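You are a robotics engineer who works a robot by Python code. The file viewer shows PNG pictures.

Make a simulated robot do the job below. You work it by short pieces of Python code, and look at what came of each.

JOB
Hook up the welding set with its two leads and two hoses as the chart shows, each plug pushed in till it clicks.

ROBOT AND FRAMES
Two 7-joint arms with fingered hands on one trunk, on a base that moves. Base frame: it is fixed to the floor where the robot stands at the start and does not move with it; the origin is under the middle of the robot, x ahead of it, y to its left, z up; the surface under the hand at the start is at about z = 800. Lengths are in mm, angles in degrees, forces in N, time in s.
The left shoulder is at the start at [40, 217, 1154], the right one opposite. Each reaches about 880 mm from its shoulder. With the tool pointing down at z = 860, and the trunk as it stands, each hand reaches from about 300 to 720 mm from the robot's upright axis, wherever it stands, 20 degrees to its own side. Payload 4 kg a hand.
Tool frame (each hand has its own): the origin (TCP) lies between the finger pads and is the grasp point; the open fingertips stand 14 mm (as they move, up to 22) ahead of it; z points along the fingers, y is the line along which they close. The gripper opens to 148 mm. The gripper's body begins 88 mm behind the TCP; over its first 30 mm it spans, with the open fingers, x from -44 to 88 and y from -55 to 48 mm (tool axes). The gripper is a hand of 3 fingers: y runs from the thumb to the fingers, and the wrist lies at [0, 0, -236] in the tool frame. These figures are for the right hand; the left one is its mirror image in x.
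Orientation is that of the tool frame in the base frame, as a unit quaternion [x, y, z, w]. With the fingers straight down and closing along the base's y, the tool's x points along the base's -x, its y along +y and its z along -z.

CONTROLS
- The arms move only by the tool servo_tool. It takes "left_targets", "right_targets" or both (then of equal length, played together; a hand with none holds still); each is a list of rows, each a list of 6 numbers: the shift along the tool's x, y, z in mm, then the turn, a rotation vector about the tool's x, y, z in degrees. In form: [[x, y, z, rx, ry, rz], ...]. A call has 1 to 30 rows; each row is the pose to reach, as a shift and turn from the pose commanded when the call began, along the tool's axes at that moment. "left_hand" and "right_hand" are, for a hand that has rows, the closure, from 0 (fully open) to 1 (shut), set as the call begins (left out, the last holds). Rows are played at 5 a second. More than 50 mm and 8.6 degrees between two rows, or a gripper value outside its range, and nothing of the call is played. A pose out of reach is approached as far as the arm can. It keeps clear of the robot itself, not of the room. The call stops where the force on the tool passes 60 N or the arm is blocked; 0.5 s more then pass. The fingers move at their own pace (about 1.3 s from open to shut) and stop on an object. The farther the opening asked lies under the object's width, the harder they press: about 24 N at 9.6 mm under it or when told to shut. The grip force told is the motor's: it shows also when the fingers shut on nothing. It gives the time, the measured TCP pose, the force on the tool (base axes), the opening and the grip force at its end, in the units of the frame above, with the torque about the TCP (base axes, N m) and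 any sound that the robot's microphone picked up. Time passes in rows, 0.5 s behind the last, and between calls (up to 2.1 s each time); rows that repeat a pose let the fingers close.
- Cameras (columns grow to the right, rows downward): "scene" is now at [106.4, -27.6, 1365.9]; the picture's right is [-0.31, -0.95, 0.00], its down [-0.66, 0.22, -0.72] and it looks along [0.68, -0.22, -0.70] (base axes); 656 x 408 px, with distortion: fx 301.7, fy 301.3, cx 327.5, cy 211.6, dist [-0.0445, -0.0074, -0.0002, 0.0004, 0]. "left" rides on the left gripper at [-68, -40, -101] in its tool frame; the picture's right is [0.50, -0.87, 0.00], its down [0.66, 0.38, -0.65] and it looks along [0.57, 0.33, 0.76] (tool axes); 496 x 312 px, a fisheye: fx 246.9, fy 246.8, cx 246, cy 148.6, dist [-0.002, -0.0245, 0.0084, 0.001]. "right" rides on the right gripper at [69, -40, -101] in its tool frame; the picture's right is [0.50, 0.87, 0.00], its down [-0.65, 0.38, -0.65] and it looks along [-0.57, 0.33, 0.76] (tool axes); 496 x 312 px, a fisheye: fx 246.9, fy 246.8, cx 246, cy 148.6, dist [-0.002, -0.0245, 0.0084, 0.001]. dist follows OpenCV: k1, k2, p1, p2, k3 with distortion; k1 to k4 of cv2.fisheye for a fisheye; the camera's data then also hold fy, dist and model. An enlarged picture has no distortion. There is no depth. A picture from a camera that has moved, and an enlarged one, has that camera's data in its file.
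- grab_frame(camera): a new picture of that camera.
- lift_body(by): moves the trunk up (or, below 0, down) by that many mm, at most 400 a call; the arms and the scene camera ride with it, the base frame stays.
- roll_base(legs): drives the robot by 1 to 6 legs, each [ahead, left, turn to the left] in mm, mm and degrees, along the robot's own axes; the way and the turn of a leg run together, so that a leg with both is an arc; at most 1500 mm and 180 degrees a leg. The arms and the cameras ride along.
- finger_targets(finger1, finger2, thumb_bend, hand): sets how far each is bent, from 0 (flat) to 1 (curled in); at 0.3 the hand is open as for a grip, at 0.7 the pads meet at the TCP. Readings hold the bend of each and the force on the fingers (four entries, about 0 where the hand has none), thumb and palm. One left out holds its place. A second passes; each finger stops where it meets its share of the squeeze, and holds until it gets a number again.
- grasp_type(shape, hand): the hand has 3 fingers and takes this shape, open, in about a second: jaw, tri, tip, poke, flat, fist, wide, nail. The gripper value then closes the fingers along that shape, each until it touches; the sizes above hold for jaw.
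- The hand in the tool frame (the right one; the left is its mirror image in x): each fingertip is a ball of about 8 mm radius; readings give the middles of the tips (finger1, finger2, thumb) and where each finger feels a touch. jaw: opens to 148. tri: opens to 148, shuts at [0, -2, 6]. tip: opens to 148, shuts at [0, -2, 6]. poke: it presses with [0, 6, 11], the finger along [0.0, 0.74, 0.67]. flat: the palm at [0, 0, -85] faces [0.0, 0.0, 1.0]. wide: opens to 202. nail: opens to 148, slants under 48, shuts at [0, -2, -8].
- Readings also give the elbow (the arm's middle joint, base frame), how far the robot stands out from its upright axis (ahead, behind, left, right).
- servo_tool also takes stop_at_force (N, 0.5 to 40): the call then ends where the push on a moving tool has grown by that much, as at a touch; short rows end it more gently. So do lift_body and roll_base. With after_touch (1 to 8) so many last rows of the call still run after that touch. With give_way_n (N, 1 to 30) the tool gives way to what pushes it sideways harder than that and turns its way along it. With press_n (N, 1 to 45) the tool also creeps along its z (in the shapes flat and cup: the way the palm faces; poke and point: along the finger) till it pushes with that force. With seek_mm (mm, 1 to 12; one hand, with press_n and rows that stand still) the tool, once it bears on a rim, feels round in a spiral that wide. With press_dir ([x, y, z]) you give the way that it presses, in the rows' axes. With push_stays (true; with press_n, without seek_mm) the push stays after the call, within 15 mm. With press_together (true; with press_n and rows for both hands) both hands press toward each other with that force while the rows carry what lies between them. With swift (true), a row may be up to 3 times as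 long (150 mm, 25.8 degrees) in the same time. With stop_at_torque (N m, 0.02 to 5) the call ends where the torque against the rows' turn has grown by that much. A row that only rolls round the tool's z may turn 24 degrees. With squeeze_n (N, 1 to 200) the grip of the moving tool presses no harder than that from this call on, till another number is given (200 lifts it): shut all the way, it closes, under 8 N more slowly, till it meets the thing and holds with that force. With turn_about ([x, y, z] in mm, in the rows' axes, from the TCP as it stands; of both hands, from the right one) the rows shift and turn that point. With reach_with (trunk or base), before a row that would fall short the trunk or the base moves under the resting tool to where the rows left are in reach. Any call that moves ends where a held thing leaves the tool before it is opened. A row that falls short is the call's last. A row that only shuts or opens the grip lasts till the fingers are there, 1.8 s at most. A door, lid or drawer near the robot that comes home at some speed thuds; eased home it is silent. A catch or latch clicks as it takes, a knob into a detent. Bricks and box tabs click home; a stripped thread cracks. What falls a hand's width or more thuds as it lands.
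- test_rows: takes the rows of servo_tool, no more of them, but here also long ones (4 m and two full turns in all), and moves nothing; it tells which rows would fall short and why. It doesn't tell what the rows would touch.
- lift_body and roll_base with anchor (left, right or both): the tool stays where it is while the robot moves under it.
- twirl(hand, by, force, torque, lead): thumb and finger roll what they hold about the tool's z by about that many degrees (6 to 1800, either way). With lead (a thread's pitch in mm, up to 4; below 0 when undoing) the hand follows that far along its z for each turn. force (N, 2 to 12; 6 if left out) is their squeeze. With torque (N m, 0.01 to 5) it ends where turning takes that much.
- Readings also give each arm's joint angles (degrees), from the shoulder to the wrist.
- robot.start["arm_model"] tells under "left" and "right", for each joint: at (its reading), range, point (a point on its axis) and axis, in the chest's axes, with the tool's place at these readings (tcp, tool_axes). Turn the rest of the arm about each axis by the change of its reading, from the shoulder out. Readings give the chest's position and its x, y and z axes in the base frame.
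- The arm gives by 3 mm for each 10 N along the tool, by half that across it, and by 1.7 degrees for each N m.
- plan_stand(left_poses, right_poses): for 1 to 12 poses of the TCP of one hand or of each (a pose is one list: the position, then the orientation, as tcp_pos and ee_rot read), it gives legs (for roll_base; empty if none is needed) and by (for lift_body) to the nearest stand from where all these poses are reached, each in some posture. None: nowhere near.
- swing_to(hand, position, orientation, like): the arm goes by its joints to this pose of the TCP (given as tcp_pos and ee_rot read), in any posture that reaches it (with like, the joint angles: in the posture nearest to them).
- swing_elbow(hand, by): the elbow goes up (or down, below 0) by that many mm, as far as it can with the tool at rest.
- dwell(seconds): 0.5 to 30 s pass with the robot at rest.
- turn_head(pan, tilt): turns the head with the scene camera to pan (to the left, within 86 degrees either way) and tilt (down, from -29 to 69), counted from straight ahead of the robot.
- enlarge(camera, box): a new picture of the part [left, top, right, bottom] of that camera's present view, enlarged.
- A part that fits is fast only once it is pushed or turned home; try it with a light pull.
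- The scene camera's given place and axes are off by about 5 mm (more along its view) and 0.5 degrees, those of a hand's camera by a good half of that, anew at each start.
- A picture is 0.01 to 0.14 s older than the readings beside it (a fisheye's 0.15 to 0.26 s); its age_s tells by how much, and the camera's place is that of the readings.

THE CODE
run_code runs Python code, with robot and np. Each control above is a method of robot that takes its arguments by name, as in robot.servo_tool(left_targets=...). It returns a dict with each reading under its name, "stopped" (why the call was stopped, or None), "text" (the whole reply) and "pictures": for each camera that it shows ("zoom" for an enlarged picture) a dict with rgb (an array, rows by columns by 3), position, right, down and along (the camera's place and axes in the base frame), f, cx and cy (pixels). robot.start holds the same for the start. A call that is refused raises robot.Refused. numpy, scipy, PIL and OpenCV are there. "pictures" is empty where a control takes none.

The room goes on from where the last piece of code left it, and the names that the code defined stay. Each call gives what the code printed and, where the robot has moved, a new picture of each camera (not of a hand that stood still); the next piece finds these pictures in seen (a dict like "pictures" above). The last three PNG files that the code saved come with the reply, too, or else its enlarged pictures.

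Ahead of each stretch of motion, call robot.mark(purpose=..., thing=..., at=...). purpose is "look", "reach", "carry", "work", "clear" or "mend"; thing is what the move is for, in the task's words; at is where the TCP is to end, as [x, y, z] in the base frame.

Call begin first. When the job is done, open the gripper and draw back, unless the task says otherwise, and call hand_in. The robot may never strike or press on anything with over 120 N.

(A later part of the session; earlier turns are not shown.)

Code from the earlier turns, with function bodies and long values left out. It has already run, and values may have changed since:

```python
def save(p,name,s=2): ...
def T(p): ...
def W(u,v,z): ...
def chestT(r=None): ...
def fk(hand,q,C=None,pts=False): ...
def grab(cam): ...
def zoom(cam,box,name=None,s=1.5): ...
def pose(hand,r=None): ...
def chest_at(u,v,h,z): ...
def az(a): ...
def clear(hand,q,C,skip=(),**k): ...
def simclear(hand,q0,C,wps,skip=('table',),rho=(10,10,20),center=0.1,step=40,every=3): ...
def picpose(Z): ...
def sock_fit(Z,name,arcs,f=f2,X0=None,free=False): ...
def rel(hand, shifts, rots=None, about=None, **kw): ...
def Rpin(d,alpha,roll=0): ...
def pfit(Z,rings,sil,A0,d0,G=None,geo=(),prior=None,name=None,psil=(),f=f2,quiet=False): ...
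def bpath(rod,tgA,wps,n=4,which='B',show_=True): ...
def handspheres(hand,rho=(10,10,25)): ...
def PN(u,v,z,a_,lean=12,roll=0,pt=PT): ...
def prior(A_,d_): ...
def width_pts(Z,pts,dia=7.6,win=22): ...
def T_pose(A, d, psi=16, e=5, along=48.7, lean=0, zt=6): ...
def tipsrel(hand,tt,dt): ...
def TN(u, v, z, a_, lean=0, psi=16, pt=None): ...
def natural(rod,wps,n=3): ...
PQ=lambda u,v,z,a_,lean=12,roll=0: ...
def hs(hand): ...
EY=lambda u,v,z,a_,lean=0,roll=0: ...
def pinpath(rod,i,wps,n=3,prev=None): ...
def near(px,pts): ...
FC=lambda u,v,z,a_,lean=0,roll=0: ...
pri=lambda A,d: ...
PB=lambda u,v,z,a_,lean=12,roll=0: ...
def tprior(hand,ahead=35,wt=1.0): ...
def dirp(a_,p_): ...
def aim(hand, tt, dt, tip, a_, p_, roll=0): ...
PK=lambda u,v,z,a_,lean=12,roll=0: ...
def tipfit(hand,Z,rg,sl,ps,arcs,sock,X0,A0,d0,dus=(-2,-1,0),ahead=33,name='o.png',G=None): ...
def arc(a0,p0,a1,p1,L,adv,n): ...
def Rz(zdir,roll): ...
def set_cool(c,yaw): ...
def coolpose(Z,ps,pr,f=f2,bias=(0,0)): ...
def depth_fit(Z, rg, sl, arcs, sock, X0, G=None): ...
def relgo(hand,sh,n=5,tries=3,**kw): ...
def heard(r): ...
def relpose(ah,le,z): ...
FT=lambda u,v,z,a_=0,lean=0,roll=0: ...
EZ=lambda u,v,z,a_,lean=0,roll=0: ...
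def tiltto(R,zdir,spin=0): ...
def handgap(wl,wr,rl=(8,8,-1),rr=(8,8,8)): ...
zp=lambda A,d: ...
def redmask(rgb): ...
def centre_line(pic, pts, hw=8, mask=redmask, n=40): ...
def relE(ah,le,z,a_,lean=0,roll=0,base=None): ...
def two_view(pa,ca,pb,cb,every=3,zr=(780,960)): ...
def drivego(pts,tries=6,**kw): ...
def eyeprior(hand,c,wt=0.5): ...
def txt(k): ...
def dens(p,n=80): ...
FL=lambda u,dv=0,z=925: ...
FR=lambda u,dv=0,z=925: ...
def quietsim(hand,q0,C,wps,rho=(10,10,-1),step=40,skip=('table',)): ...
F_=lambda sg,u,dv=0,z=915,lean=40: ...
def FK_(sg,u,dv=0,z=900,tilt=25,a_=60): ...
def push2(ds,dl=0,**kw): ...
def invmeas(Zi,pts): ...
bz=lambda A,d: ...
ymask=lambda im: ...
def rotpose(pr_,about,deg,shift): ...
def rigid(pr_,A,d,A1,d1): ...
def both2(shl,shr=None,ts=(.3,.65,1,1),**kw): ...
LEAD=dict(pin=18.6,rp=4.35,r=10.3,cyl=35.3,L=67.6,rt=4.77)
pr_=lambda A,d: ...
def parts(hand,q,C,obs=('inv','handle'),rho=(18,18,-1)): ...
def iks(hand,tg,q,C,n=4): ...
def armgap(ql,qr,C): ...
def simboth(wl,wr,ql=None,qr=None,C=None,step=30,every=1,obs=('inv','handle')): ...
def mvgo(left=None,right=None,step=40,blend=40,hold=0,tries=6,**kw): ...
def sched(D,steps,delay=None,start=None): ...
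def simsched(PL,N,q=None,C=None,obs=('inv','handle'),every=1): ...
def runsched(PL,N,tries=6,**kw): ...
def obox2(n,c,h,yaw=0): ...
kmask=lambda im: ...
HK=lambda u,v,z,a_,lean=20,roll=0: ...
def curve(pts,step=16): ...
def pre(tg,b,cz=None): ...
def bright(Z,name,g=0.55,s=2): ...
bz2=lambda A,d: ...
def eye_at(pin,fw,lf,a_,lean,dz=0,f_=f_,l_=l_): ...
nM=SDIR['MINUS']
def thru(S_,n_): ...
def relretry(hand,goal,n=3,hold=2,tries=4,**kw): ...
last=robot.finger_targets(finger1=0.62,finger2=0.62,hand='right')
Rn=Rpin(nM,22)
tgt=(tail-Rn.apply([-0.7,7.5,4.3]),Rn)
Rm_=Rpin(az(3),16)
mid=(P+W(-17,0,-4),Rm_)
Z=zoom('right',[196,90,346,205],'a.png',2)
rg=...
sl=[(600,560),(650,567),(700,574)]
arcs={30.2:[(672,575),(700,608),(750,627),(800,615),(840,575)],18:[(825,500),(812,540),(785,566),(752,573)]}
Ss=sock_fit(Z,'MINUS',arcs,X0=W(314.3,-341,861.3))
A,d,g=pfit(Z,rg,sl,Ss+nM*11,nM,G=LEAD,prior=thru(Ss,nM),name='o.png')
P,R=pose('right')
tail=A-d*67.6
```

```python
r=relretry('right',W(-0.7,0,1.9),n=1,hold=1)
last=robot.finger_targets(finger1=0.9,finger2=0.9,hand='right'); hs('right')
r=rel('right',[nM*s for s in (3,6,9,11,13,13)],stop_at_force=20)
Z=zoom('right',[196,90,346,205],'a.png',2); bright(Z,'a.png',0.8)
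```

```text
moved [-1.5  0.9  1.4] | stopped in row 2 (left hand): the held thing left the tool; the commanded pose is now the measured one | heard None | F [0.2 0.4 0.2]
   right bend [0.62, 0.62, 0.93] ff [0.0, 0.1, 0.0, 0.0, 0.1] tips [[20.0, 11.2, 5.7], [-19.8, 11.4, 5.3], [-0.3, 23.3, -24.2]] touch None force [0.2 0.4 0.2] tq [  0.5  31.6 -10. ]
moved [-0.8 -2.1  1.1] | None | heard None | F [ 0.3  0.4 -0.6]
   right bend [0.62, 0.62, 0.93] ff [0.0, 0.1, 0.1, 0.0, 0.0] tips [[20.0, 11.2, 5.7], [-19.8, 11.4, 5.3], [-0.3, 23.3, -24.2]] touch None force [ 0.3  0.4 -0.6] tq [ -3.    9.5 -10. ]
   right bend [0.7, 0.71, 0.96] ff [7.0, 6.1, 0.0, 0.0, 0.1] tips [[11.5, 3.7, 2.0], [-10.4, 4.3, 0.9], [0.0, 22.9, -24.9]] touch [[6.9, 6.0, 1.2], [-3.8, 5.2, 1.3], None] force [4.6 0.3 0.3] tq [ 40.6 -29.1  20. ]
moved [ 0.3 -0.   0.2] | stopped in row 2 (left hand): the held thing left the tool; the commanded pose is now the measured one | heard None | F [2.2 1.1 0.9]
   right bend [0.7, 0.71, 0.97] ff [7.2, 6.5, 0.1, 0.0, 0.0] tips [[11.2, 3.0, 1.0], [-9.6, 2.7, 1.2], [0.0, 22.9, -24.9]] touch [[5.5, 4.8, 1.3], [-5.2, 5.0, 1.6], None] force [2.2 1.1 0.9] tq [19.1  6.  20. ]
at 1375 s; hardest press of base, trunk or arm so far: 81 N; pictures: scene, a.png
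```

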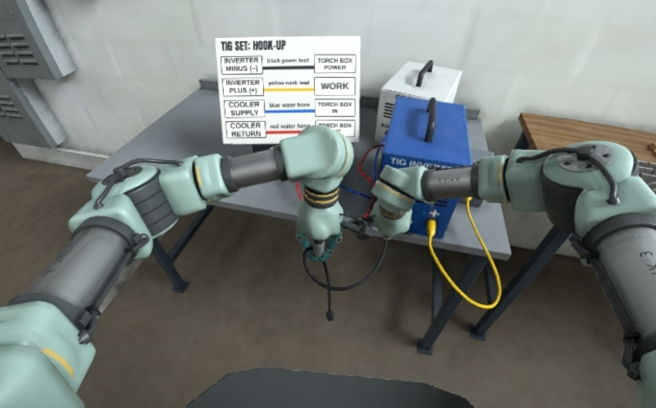

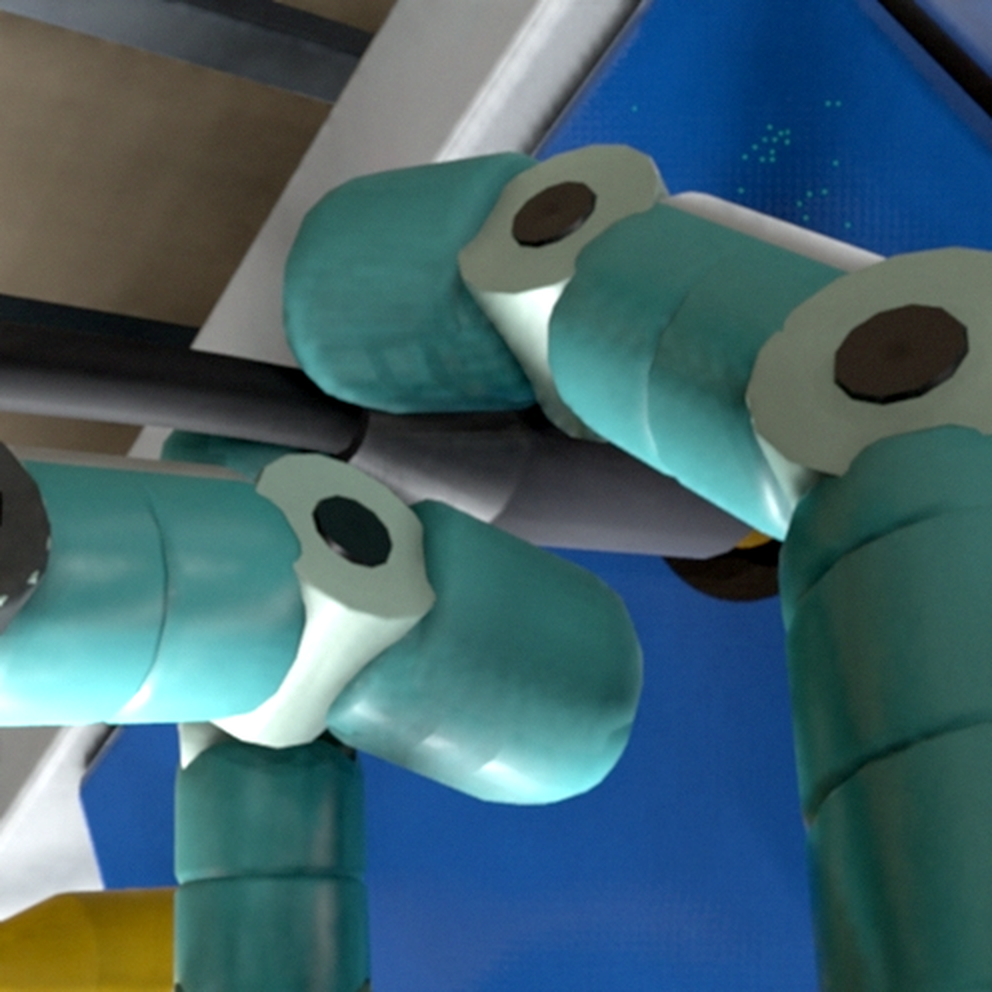

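```python
last=robot.finger_targets(thumb_bend=0.85,hand='left'); hs('left')
Zl=zoom('left',[130,40,350,260],'c.png',2); bright(Zl,'c.png',0.75)
```

```text
left bend [0.72, 0.71, 0.91] ff [0.1, 0.1, 0.1, 0.1, 0.0] tips [[-4.1, 1.9, 2.6], [6.2, 0.8, 3.6], [0.1, 17.8, -19.8]] touch None force [-1.2  0.1  0.4] tq [16.6 47.2  0. ]
at 1381 s; hardest press of base, trunk or arm so far: 81 N; pictures: scene, left, c.png
```

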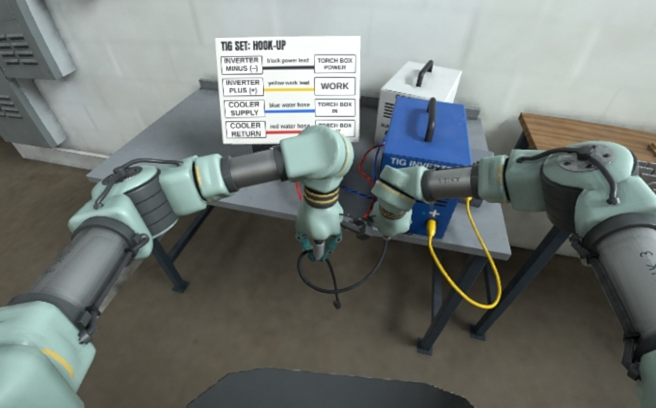

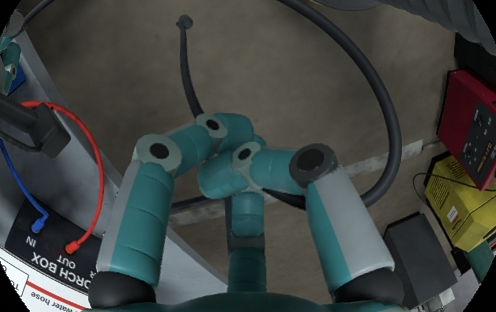

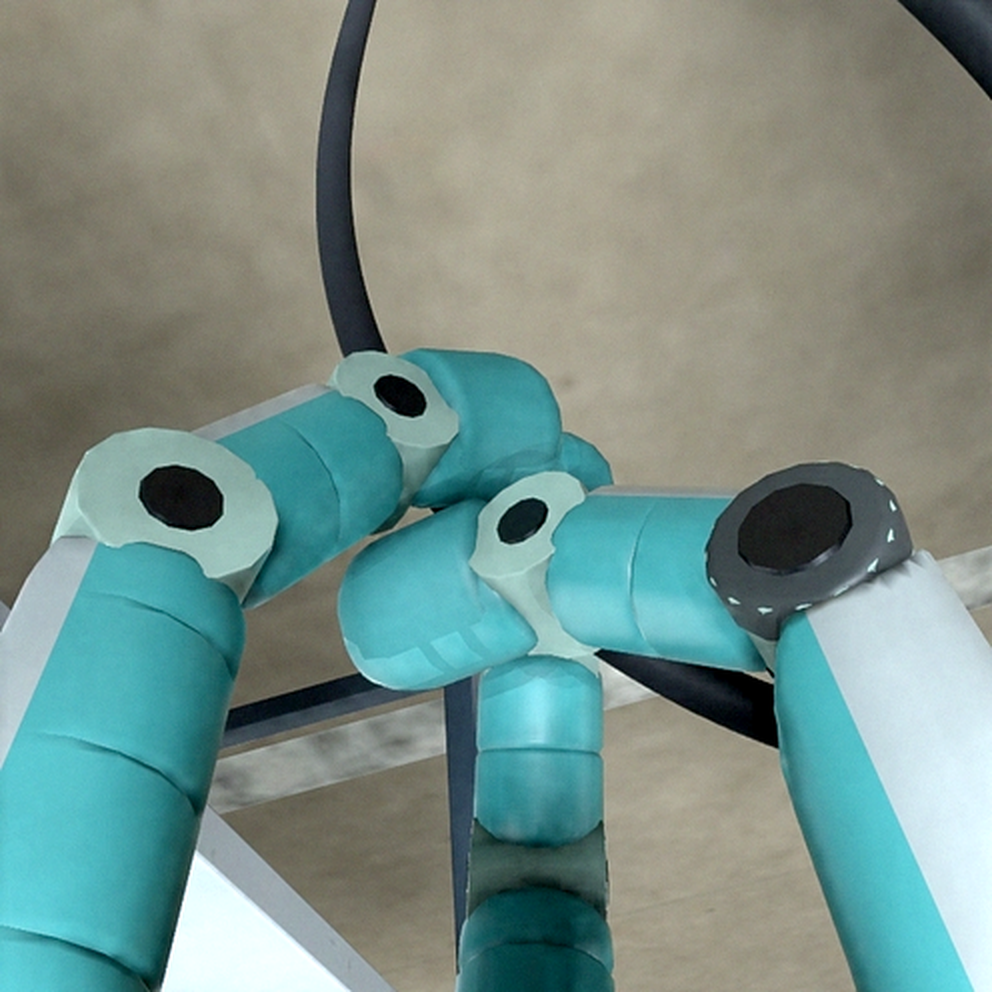

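```python
r=rel('right',[nM*s for s in (3,6,9,12,14,14)],stop_at_force=20)
Z=zoom('right',[196,90,346,205],'a.png',2); bright(Z,'a.png',0.8)
```

```text
moved [ 7.8  1.3 -0.5] | None | heard None | F [-9.4 -0.1 -0.1]
   right bend [0.72, 0.72, 0.96] ff [9.2, 9.2, 0.1, 0.0, 0.0] tips [[10.6, -2.6, -0.9], [-10.0, -2.2, -1.3], [0.2, 25.0, -27.8]] touch [[4.9, -0.8, -0.6], [-4.5, -1.0, -0.9], None] force [-9.4 -0.1 -0.1] tq [ 12.  -38.1  10. ]
at 1387 s; hardest press of base, trunk or arm so far: 81 N; pictures: scene, right, a.png
```

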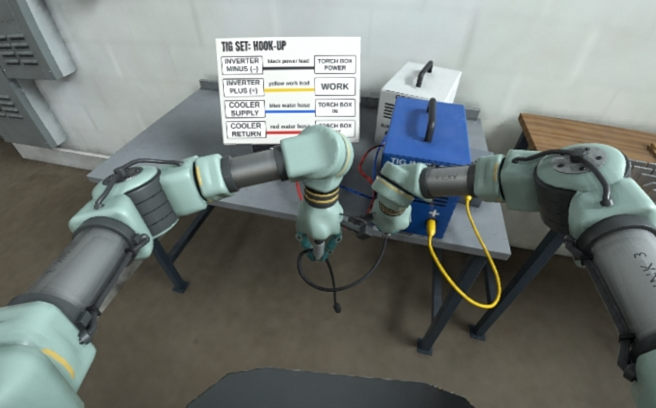

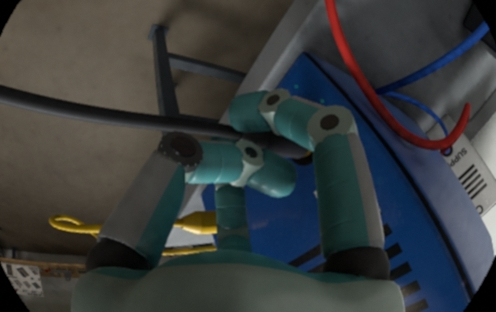

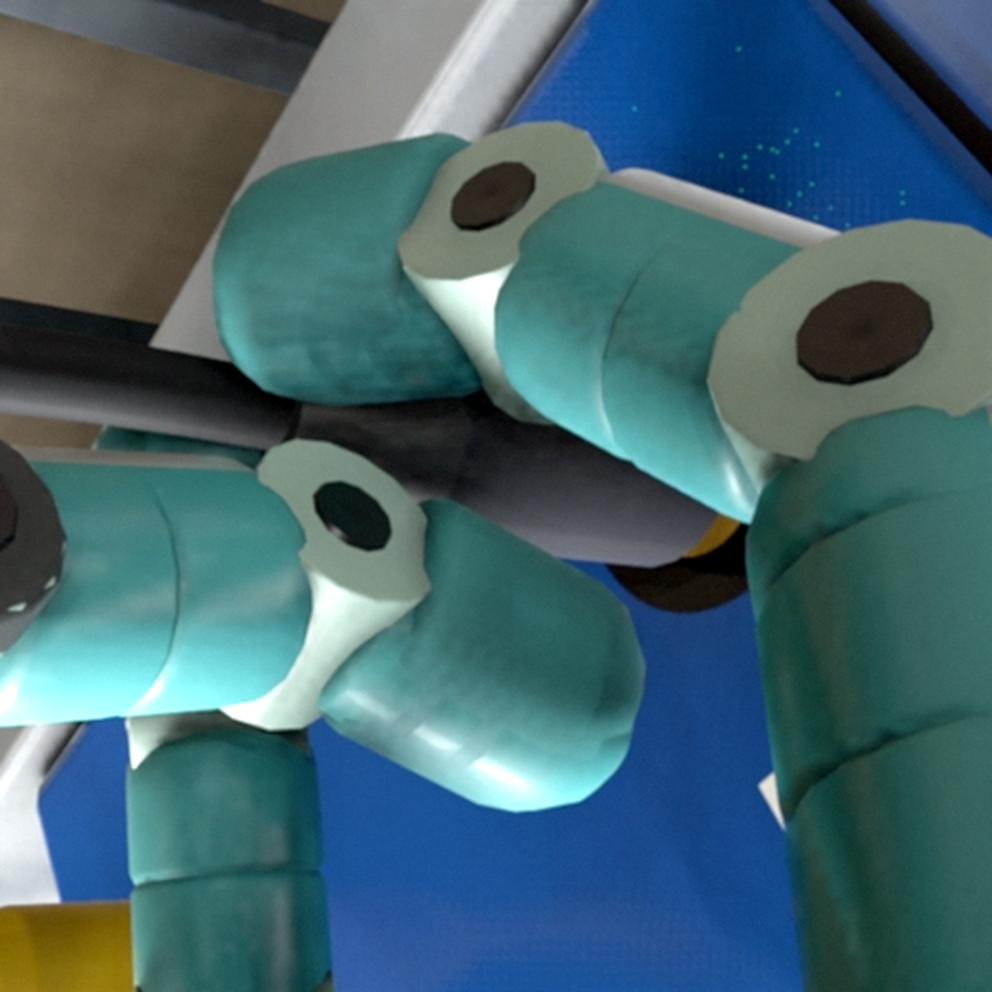

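```python
r=rel('right',[nM*s for s in (3,6,9,12,15,18,21,24,27,30,30)],stop_at_force=20)
Z=zoom('right',[196,90,346,205],'a.png',2); bright(Z,'a.png',0.8)
```

```text
moved [13.7  2.3 -1.7] | stopped in row 11 (right hand): the force on the tool changed by as much as was asked; the commanded pose now lies on the row's line, as far along as the tool got | heard snap | F [-14.5  -1.2   3.8]
   right bend [0.74, 0.74, 0.94] ff [12.5, 13.0, 0.0, 0.1, 0.0] tips [[9.3, -8.8, -3.8], [-10.4, -8.4, -4.0], [0.1, 23.1, -29.5]] touch [[5.1, -6.5, -3.5], [-5.0, -6.8, -4.0], None] force [-14.5  -1.2   3.8] tq [ 18.6 -25.6  30. ]
    ['heard: snap']
at 1394 s; hardest press of base, trunk or arm so far: 81 N; pictures: scene, right, a.png
```

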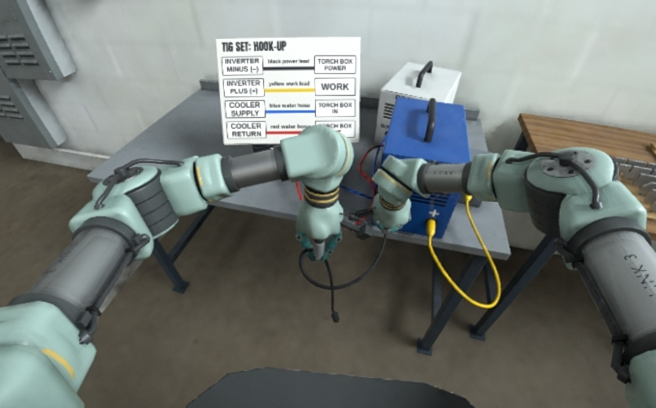

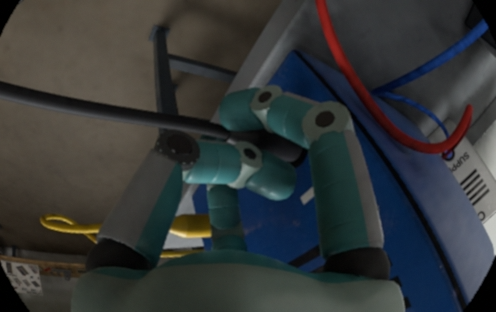

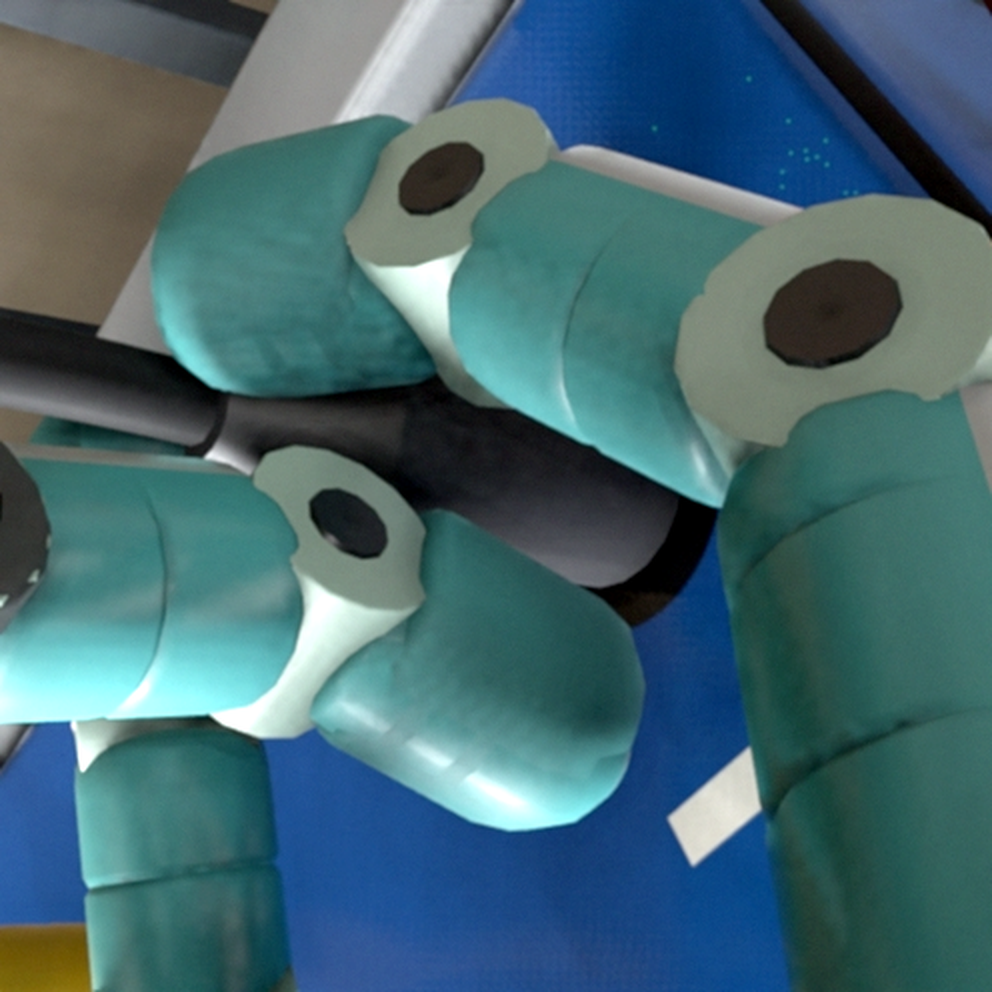

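```python
robot.mark(purpose='work',thing='light pull on the black plug in MINUS',at=[float(x) for x in pose('right')[0]-nM*20])
r=rel('right',[-nM*s for s in (6,12,18,23,26,28,28,28)])
Z=zoom('right',[196,90,346,205],'a.png',2); bright(Z,'a.png',0.8)
S=grab('scene'); save(S,'b.png',2)
```

```text
moved [-17.2   0.2  -0.2] | None | heard None | F [ 9.8  0.3 -0.2]
   right bend [0.71, 0.71, 0.95] ff [4.9, 4.2, 0.0, 0.0, 0.0] tips [[9.5, 3.4, 0.6], [-9.1, 4.0, 0.8], [0.1, 23.1, -29.5]] touch [[4.9, 8.7, 1.6], [-4.8, 7.6, 0.8], None] force [8.9 0.1 0.6] tq [ 29.6  72.3 -40. ]
at 1401 s; hardest press of base, trunk or arm so far: 81 N; pictures: scene, right, a.png, b.png
```

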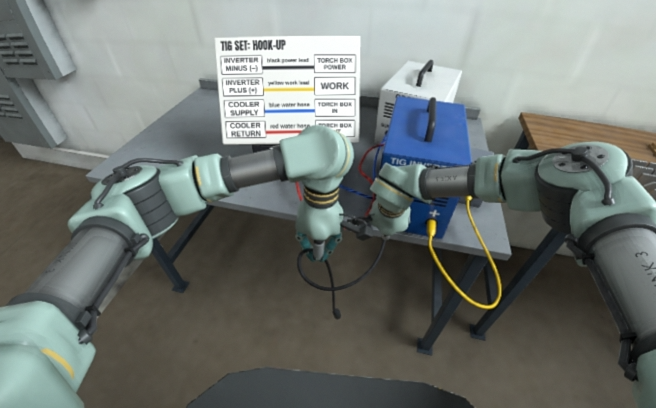

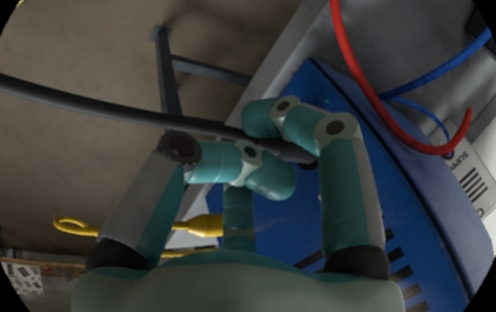

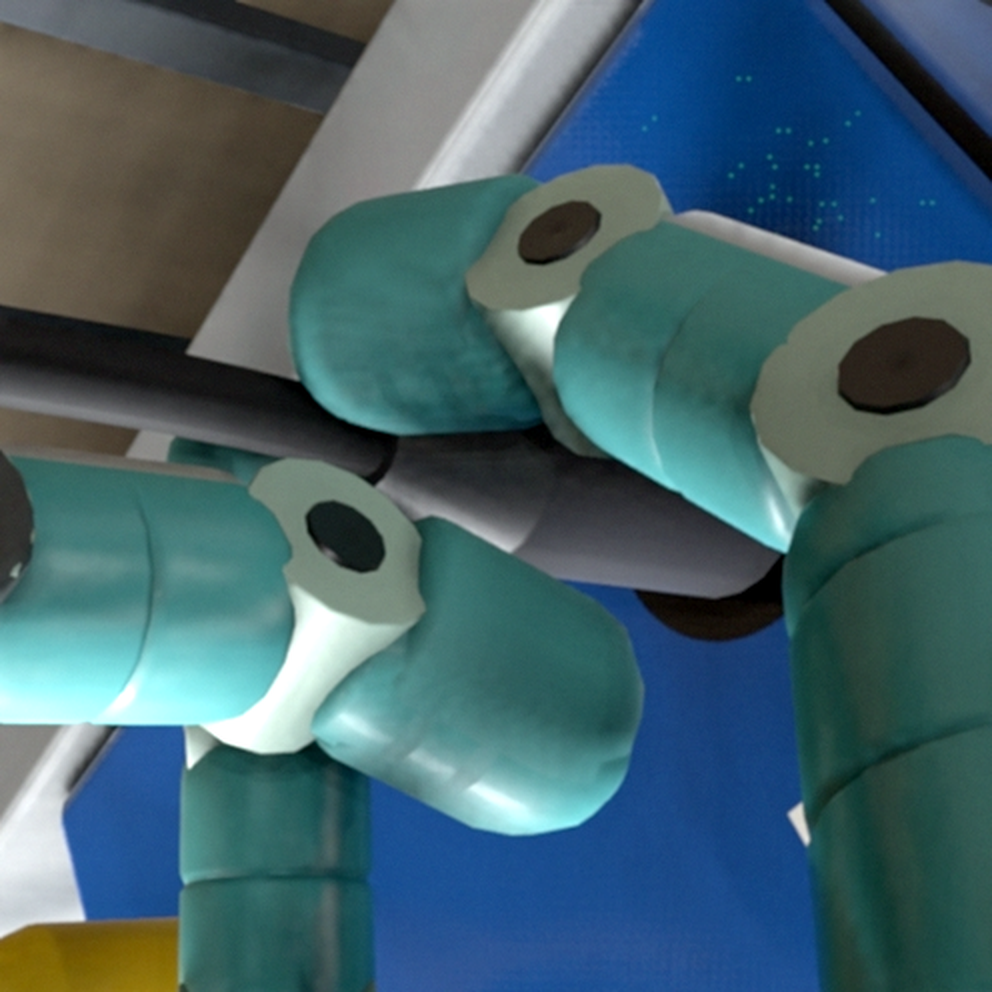

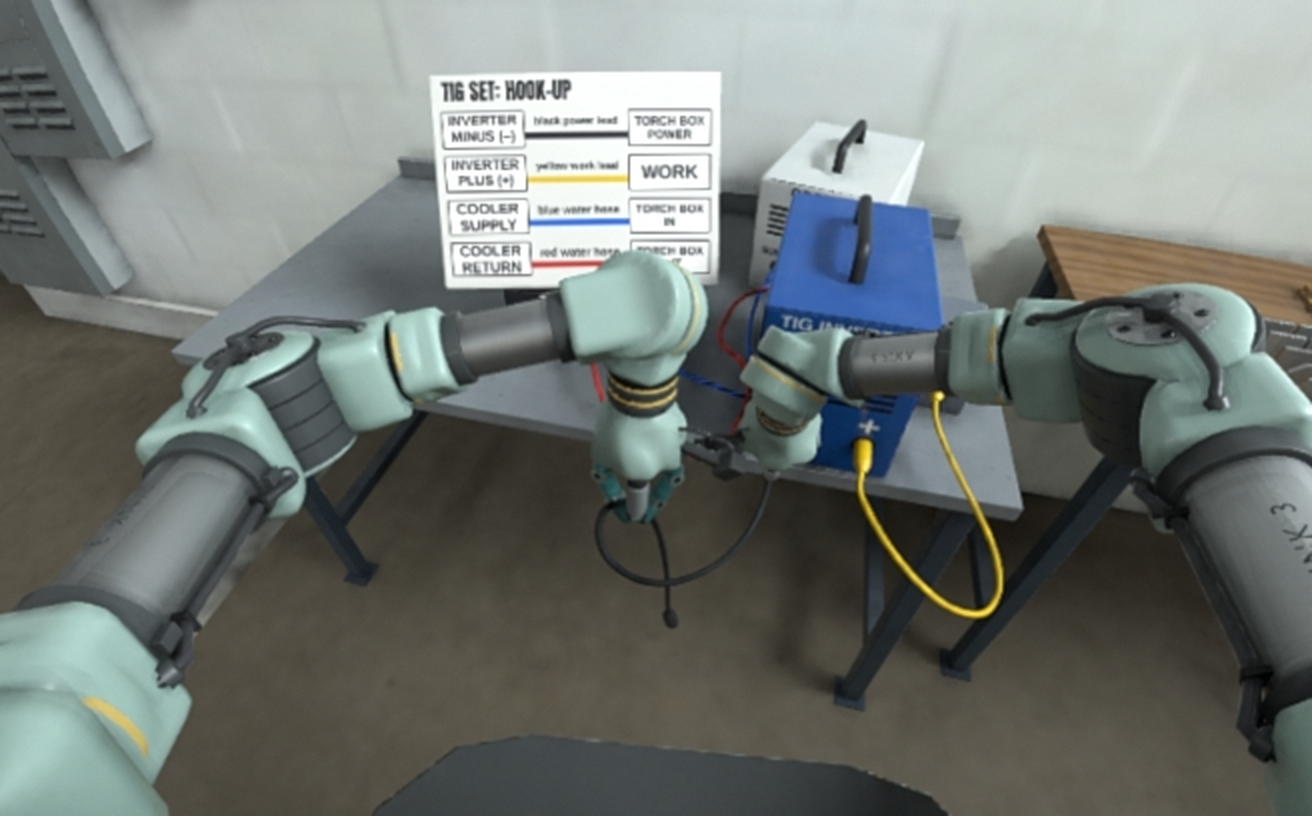

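```python
PR0,RR0=pose('right'); PL0,RL0=pose('left'); zr=RR0.apply([0,0,1]); cz=last['chest position'][2]
b=(-225,-225,19)
park=pre(FT(*T(chest_at(*b,cz)[:3,:3]@[385,-290,0]+W(b[0],b[1],0))[:2],1000,12,12),b)
wr=[(PR0-zr*50,RR0),FT(170,-420,950,0,18),park]
wl=[EZ(72,-205,1125,18,0)]
PLs,Ns=sched({'left':wl,'right':wr},{'left':22,'right':36},delay={'left':2}); q=simsched(PLs,Ns,every=2); print(q,T(park[0]))
C2=chest_at(*b,cz); print('after drive L',T(fk('left',q['left'],C2)[:3,3]),'R',T(fk('right',q['right'],C2)[:3,3]),clear('right',q['right'],C2,rho=(20,20,-1)))
q2=simclear('left',q['left'],C2,[EZ(325,25,1115,36,0)],rho=(8,8,-1),every=2)
q3=simclear('left',q2,C2,[EZ(325,25,1060,30,0),EZ(250,5,960,22,0),EZ(135,-35,860,19,5)],rho=(8,8,-1),every=2)
q4=simclear('right',q['right'],C2,[FT(240,-200,980,15,20),FT(340,30,900,19,22),FT(358,40,812,19,22)],rho=(20,20,-1),every=2); print(armgap(q3,q4,C2))
```

```text
0 [array([  70., -215.,  941.]), array([ 249., -340.,  872.])] err [0, 0] mg [38, 26] gap (40, 'finger', 'cam') L {} R {'finger': 42, 'thumb': 45, 'body': 65}
2 [array([  70., -214.,  952.]), array([ 210., -368.,  919.])] err [0, 0] mg [37, 27] gap (29, 'finger', 'cam') L {} R {}
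4 [array([  70., -212.,  992.]), array([ 164., -414.,  947.])] err [0, 0] mg [32, 26] gap (53, 'cam', 'cam') L {} R {}
6 [array([  69., -210., 1033.]), array([ 120., -467.,  967.])] err [0, 0] mg [28, 23] gap (100, 'cam', 'cam') L {} R {}
8 [array([  69., -208., 1074.]), array([  77., -520.,  983.])] err [0, 0] mg [23, 13] gap (164, 'cam', 'cam') L {} R {}
10 [array([  68., -207., 1111.]), array([  38., -569.,  998.])] err [0, 0] mg [19, 5] gap (226, 'cam', 'cam') L {} R {}
11 [array([  68., -206., 1119.]), array([  29., -579., 1001.])] err [0, 0] mg [18, 4] gap (240, 'cam', 'cam') L {} R {}
{'left': array([  99.2,   22.3,  -80.8,   97.2,  145. , -126.7,  129.2]), 'right': array([ 116.4,   63.2, -123.3,  139.4, -127. ,   87.2, -122.5])} [  29.3 -579.3 1001. ]
after drive L [ 203.2   -2.  1122.3] R [ 221.7 -376.3 1003.6] [(56, 'inv', 'finger'), (121, 'handle', 'finger'), (200, 'table', 'finger')]
0 tcp [ 219.    1. 1120.] err 0 q [  99.   21.  -81.   93.  144. -127.  128.] mg 20 elb [  37.  205. 1295.] [(273, 'chart', 'finger'), (277, 'chartbase', 'finger')]
2 tcp [ 283.   15. 1113.] err 0 q [  97.   15.  -80.   74.  140. -129.  121.] mg 24 elb [  60.  171. 1284.] [(213, 'chart', 'finger'), (224, 'chartbase', 'finger')]
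4 tcp [ 322.   23. 1109.] err 0 q [  96.    9.  -78.   59.  136. -131.  115.] mg 28 elb [  77.  139. 1279.] [(175, 'chart', 'finger'), (196, 'chartbase', 'finger')]
worst (175, 'chart', 'finger', 4)
0 tcp [ 322.   23. 1090.] err 0 q [  93.   10.  -77.   61.  133. -130.  113.] mg 31 elb [  77.  142. 1263.] [(166, 'chart', 'finger'), (181, 'chartbase', 'finger')]
2 tcp [ 295.   16. 1019.] err 0 q [  85.   14.  -76.   74.  125. -125.  111.] mg 37 elb [  65.  167. 1209.] [(155, 'chart', 'finger'), (157, 'chartbase', 'finger')]
4 tcp [248.   4. 959.] err 0 q [  77.   19.  -77.   89.  119. -121.  113.] mg 42 elb [  43.  191. 1162.] [(174, 'chart', 'finger'), (175, 'chartbase', 'finger')]
6 tcp [194. -15. 908.] err 0 q [  70.   22.  -80.  103.  110. -118.  120.] mg 41 elb [  20.  206. 1122.] [(223, 'torch', 'finger'), (225, 'chart', 'finger')]
8 tcp [143. -32. 864.] err 0 q [  64.   24.  -84.  114.  101. -117.  127.] mg 30 elb [  -1.  210. 1085.] [(249, 'inv', 'cam'), (279, 'torch', 'finger')]
9 tcp [132. -36. 854.] err 0 q [  62.   24.  -85.  116.   99. -117.  128.] mg 28 elb [  -6.  210. 1077.] [(255, 'inv', 'cam'), (291, 'torch', 'finger')]
worst (155, 'chart', 'finger', 1)
0 tcp [ 222. -358. 1001.] err 0 q [ 114.   60. -121.  139. -129.   87. -119.] mg 5 elb [ 166. -638. 1306.] [(55, 'inv', 'finger'), (121, 'handle', 'finger')]
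2 tcp [ 225. -282.  992.] err 0 q [ 108.   45. -117.  137. -134.   87. -106.] mg 7 elb [ 214. -557. 1308.] [(54, 'inv', 'finger'), (135, 'handle', 'finger')]
4 tcp [ 231. -208.  981.] err 0 q [ 104.   32. -115.  131. -138.   88.  -99.] mg 13 elb [ 239. -475. 1303.] [(69, 'inv', 'finger'), (178, 'handle', 'fore')]
6 tcp [ 256. -140.  960.] err 0 q [ 100.   23. -114.  118. -137.   85. -100.] mg 26 elb [ 247. -412. 1286.] [(114, 'inv', 'finger'), (155, 'handle', 'elbow')]
8 tcp [285. -74. 936.] err 0 q [  96.   14. -113.  102. -134.   81. -106.] mg 30 elb [ 244. -354. 1263.] [(141, 'handle', 'elbow'), (147, 'inv', 'fore')]
10 tcp [314.  -8. 913.] err 0 q [  91.    4. -112.   83. -131.   77. -114.] mg 27 elb [ 230. -295. 1234.] [(118, 'torch', 'finger'), (120, 'chart', 'finger')]
12 tcp [337.  31. 858.] err 0 q [  83.   -3. -112.   64. -129.   71. -122.] mg 20 elb [ 208. -253. 1181.] [(83, 'torch', 'finger'), (91, 'chartbase', 'finger')]
14 tcp [346.  36. 813.] err 0 q [  77.   -6. -112.   53. -130.   67. -126.] mg 17 elb [ 192. -239. 1144.] [(73, 'torch', 'finger'), (94, 'inv', 'elbow')]
worst (54, 'inv', 'finger', 1)
(65, 'wrist', 'fore')
at 1401 s; hardest press of base, trunk or arm so far: 81 N; pictures: none, as the robot has not moved
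```

```python
b=(-225,-195,19)
r=rel('right',[nM*5,nM*10,nM*10])
robot.mark(purpose='clear',thing='black plug in MINUS',at=[float(x) for x in W(60,-630,965)])
last=robot.finger_targets(finger1=0.6,finger2=0.6,thumb_bend=0.92,hand='right'); hs('right')
PR0,RR0=pose('right'); zr=RR0.apply([0,0,1])
pk=T(chest_at(*b,cz)[:3,:3]@[375,-335,0]+W(b[0],b[1],0)); park=pre(FT(pk[0],pk[1],965,10,4),b)
wr=[(PR0-zr*45+W(0,-4,0),RR0),FT(185,-430,940,0,14),park]
PLs,Ns=sched({'left':wl,'right':wr},{'left':22,'right':36},delay={'left':1}); q=simsched(PLs,Ns,every=2); print(q,T(park[0]))
C2=chest_at(*b,cz); print('after drive L',T(fk('left',q['left'],C2)[:3,3]),'R',T(fk('right',q['right'],C2)[:3,3]),clear('right',q['right'],C2,rho=(20,20,-1)))
Z=zoom('right',[196,90,346,205],'a.png',2); bright(Z,'a.png',0.8)
```

```text
moved [ 5.9 -1.1  1.4] | None | heard None | F [-1.5  0.2  0.1]
   right bend [0.72, 0.72, 0.93] ff [5.7, 3.3, 0.0, 0.0, 0.0] tips [[9.0, -0.1, -0.7], [-10.2, -1.6, -1.3], [0.1, 23.1, -29.5]] touch [[4.8, 2.9, -1.5], [-6.0, 3.2, -0.1], None] force [-1.5  0.2  0.1] tq [ 6.5 12.5 30. ]
   right bend [0.6, 0.6, 0.92] ff [0.0, 0.0, 0.0, 0.1, 0.0] tips [[23.8, 13.2, 4.7], [-22.8, 12.6, 4.8], [-0.1, 23.4, -24.9]] touch None force [0.3 0.5 0.4] tq [28.6  9.  30. ]
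0 [array([  70., -215.,  941.]), array([ 256., -343.,  873.])] err [0, 0] mg [38, 26] gap (48, 'finger', 'cam') L {} R {'finger': 36, 'thumb': 38, 'body': 58}
2 [array([  69., -214.,  972.]), array([ 218., -378.,  916.])] err [0, 0] mg [35, 27] gap (40, 'finger', 'cam') L {} R {}
4 [array([  69., -212., 1013.]), array([ 176., -427.,  939.])] err [0, 0] mg [30, 27] gap (83, 'finger', 'cam') L {} R {}
6 [array([  69., -210., 1053.]), array([ 134., -482.,  950.])] err [0, 0] mg [25, 25] gap (133, 'cam', 'cam') L {} R {}
8 [array([  68., -207., 1094.]), array([  93., -537.,  957.])] err [0, 0] mg [21, 22] gap (190, 'cam', 'fore') L {} R {}
10 [array([  68., -206., 1119.]), array([  52., -593.,  964.])] err [0, 0] mg [19, 15] gap (249, 'cam', 'fore') L {} R {}
12 [array([  68., -206., 1119.]), array([  27., -626.,  968.])] err [0, 0] mg [19, 12] gap (283, 'cam', 'fore') L {} R {}
{'left': array([  99.5,   22.3,  -81.4,   96.9,  144.8, -126. ,  128.4]), 'right': array([ 112. ,   69.4, -123.8,  131.5, -122.4,   87.9, -135.5])} [  27.1 -625.7  968.3]
after drive L [ 204.2   29.  1121.4] R [ 227.5 -391.6  970.1] [(46, 'inv', 'finger'), (118, 'handle', 'body'), (166, 'table', 'finger')]
at 1408 s; hardest press of base, trunk or arm so far: 81 N; pictures: scene, right, a.png
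```

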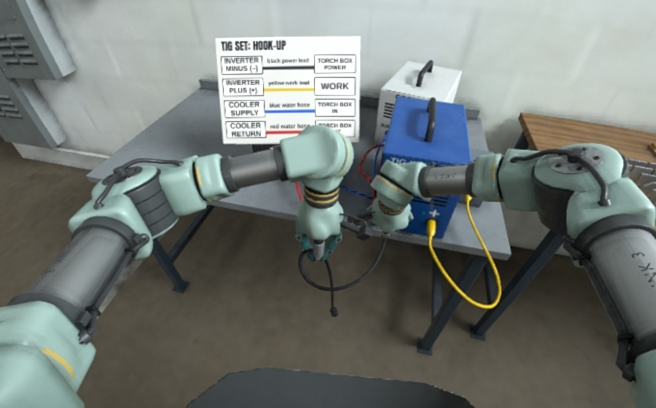

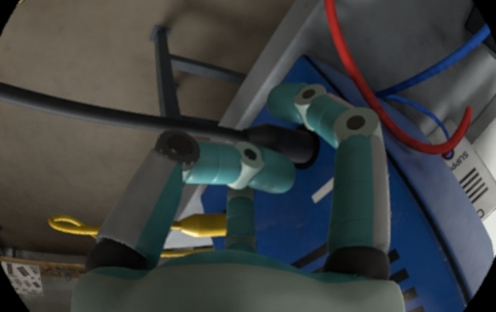

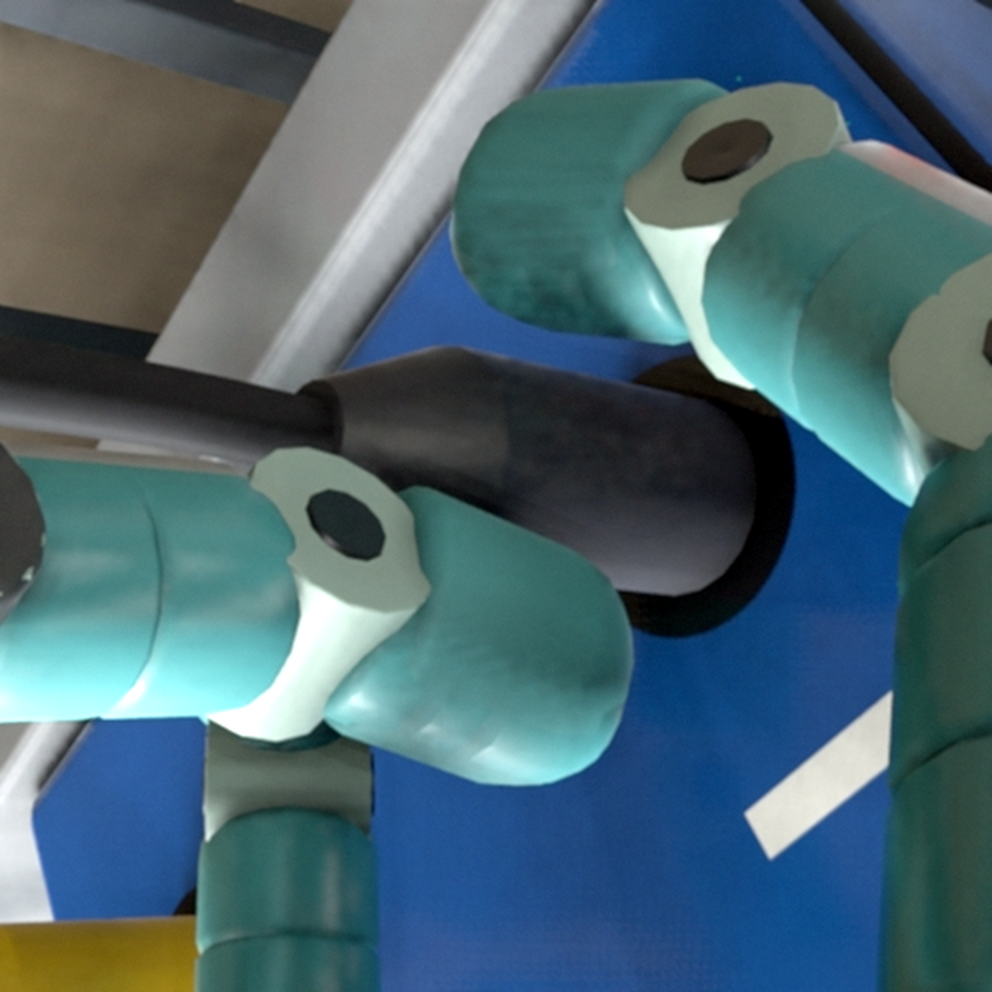

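```python
r=runsched(PLs,Ns); hs('left')
if not r['stopped']:
    robot.mark(purpose='carry',thing='black lead to TORCH BOX POWER',at=[float(x) for x in W(204,29,1121)])
    r=drivego([(-230,-197,19)],stop_at_force=12); hs('left')
S=grab('scene'); save(S,'b.png',2)
```

```text
t 1413.6 stopped: None | base [-393. -360.] 10.3 | L [  65.6 -204.7 1117.9] F [ 0.7 -0.3 -1.9] | R [  28.1 -624.6  965.6] F [-0.8 -0.7 -0.1]
left at [  65.6 -204.7 1117.9] err [-2.6  1.5 -1.1] deg 0.1 q [99.4, 23.1, -80.4, 98.2, 145.7, -127.2, 129.8]
right at [  28.1 -624.6  965.6] err [ 1.   1.2 -2.7] deg 0.2 q [112.3, 69.2, -123.8, 132.0, -122.4, 88.0, -134.8]
   left bend [0.73, 0.7, 0.88] ff [0.1, 0.1, 0.2, 0.0, 0.0] tips [[-3.3, 0.3, 1.6], [7.4, 3.5, 5.4], [-0.2, 16.9, -20.0]] touch None force [ 0.7 -0.3 -1.9] tq [ 31.1 -32.1  30. ]
t 1419.4 stopped: stopped in leg 1: the held thing left the tool; the commanded pose is now the measured one | base [-250. -217.] 18.4 | L [ 181.9   -1.2 1114.9] F [ 0.7 -4.5 -2.7] | R [ 203.4 -419.8  966.1] F [ 0.5 -0.4  0.1]
t 1421.9 stopped: None | base [-229. -198.] 18.8 | L [ 196.7   22.  1113.8] F [ 0.2 -6.3 -6.5] | R [ 224.1 -395.   966. ] F [-0.2 -0.4  0.4]
   left bend [0.67, 0.73, 0.9] ff [0.0, 0.0, 0.0, 0.0, 0.0] tips [[-14.2, 3.4, 7.3], [3.1, 0.0, 1.6], [0.3, 17.2, -18.7]] touch None force [ 0.2 -6.3 -6.5] tq [ 51.2  37.1 -10. ]
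at 1423 s; hardest press of base, trunk or arm so far: 81 N; pictures: scene, right, left, b.png
```

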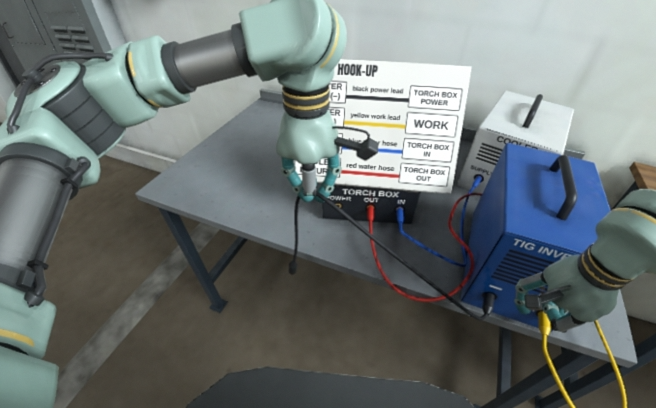

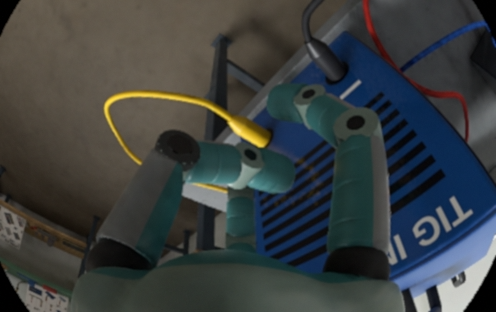

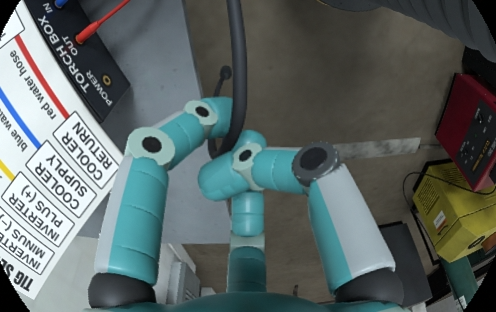

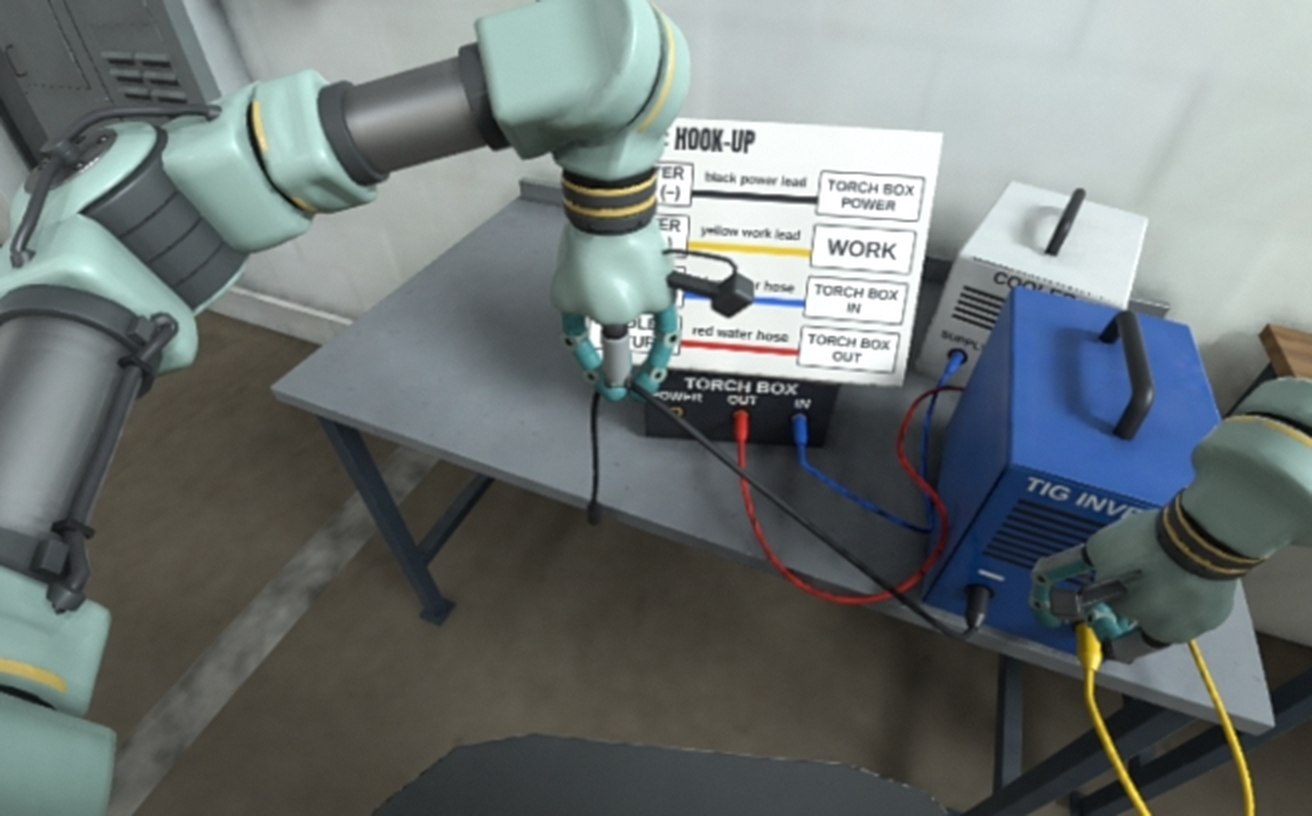

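```python
robot.mark(purpose='mend',thing='black lead (ease the tension)',at=[float(x) for x in pose('left')[0]+W(25,-30,0)])
r=relretry('left',W(25,-32,0),n=3,hold=2)
S=grab('scene'); Zl=grab('left'); save(S,'b.png',2); save(Zl,'c.png',2)
Zm=zoom('scene',[465,280,515,330],'a.png',1.5)
```

```text
moved [ 25.9 -32.8  -0.2] | None | heard None | F [ 0.2 -2.  -2.1]
   left bend [0.69, 0.72, 0.89] ff [0.0, 0.0, 0.0, 0.0, 0.0] tips [[-9.9, 3.1, 5.7], [4.8, 0.8, 2.9], [-0.1, 17.7, -21.0]] touch None force [-0.  -2.3 -1.7] tq [-12.5   6.5 -20. ]
at 1428 s; hardest press of base, trunk or arm so far: 81 N; pictures: scene, left, b.png, c.png, a.png
```

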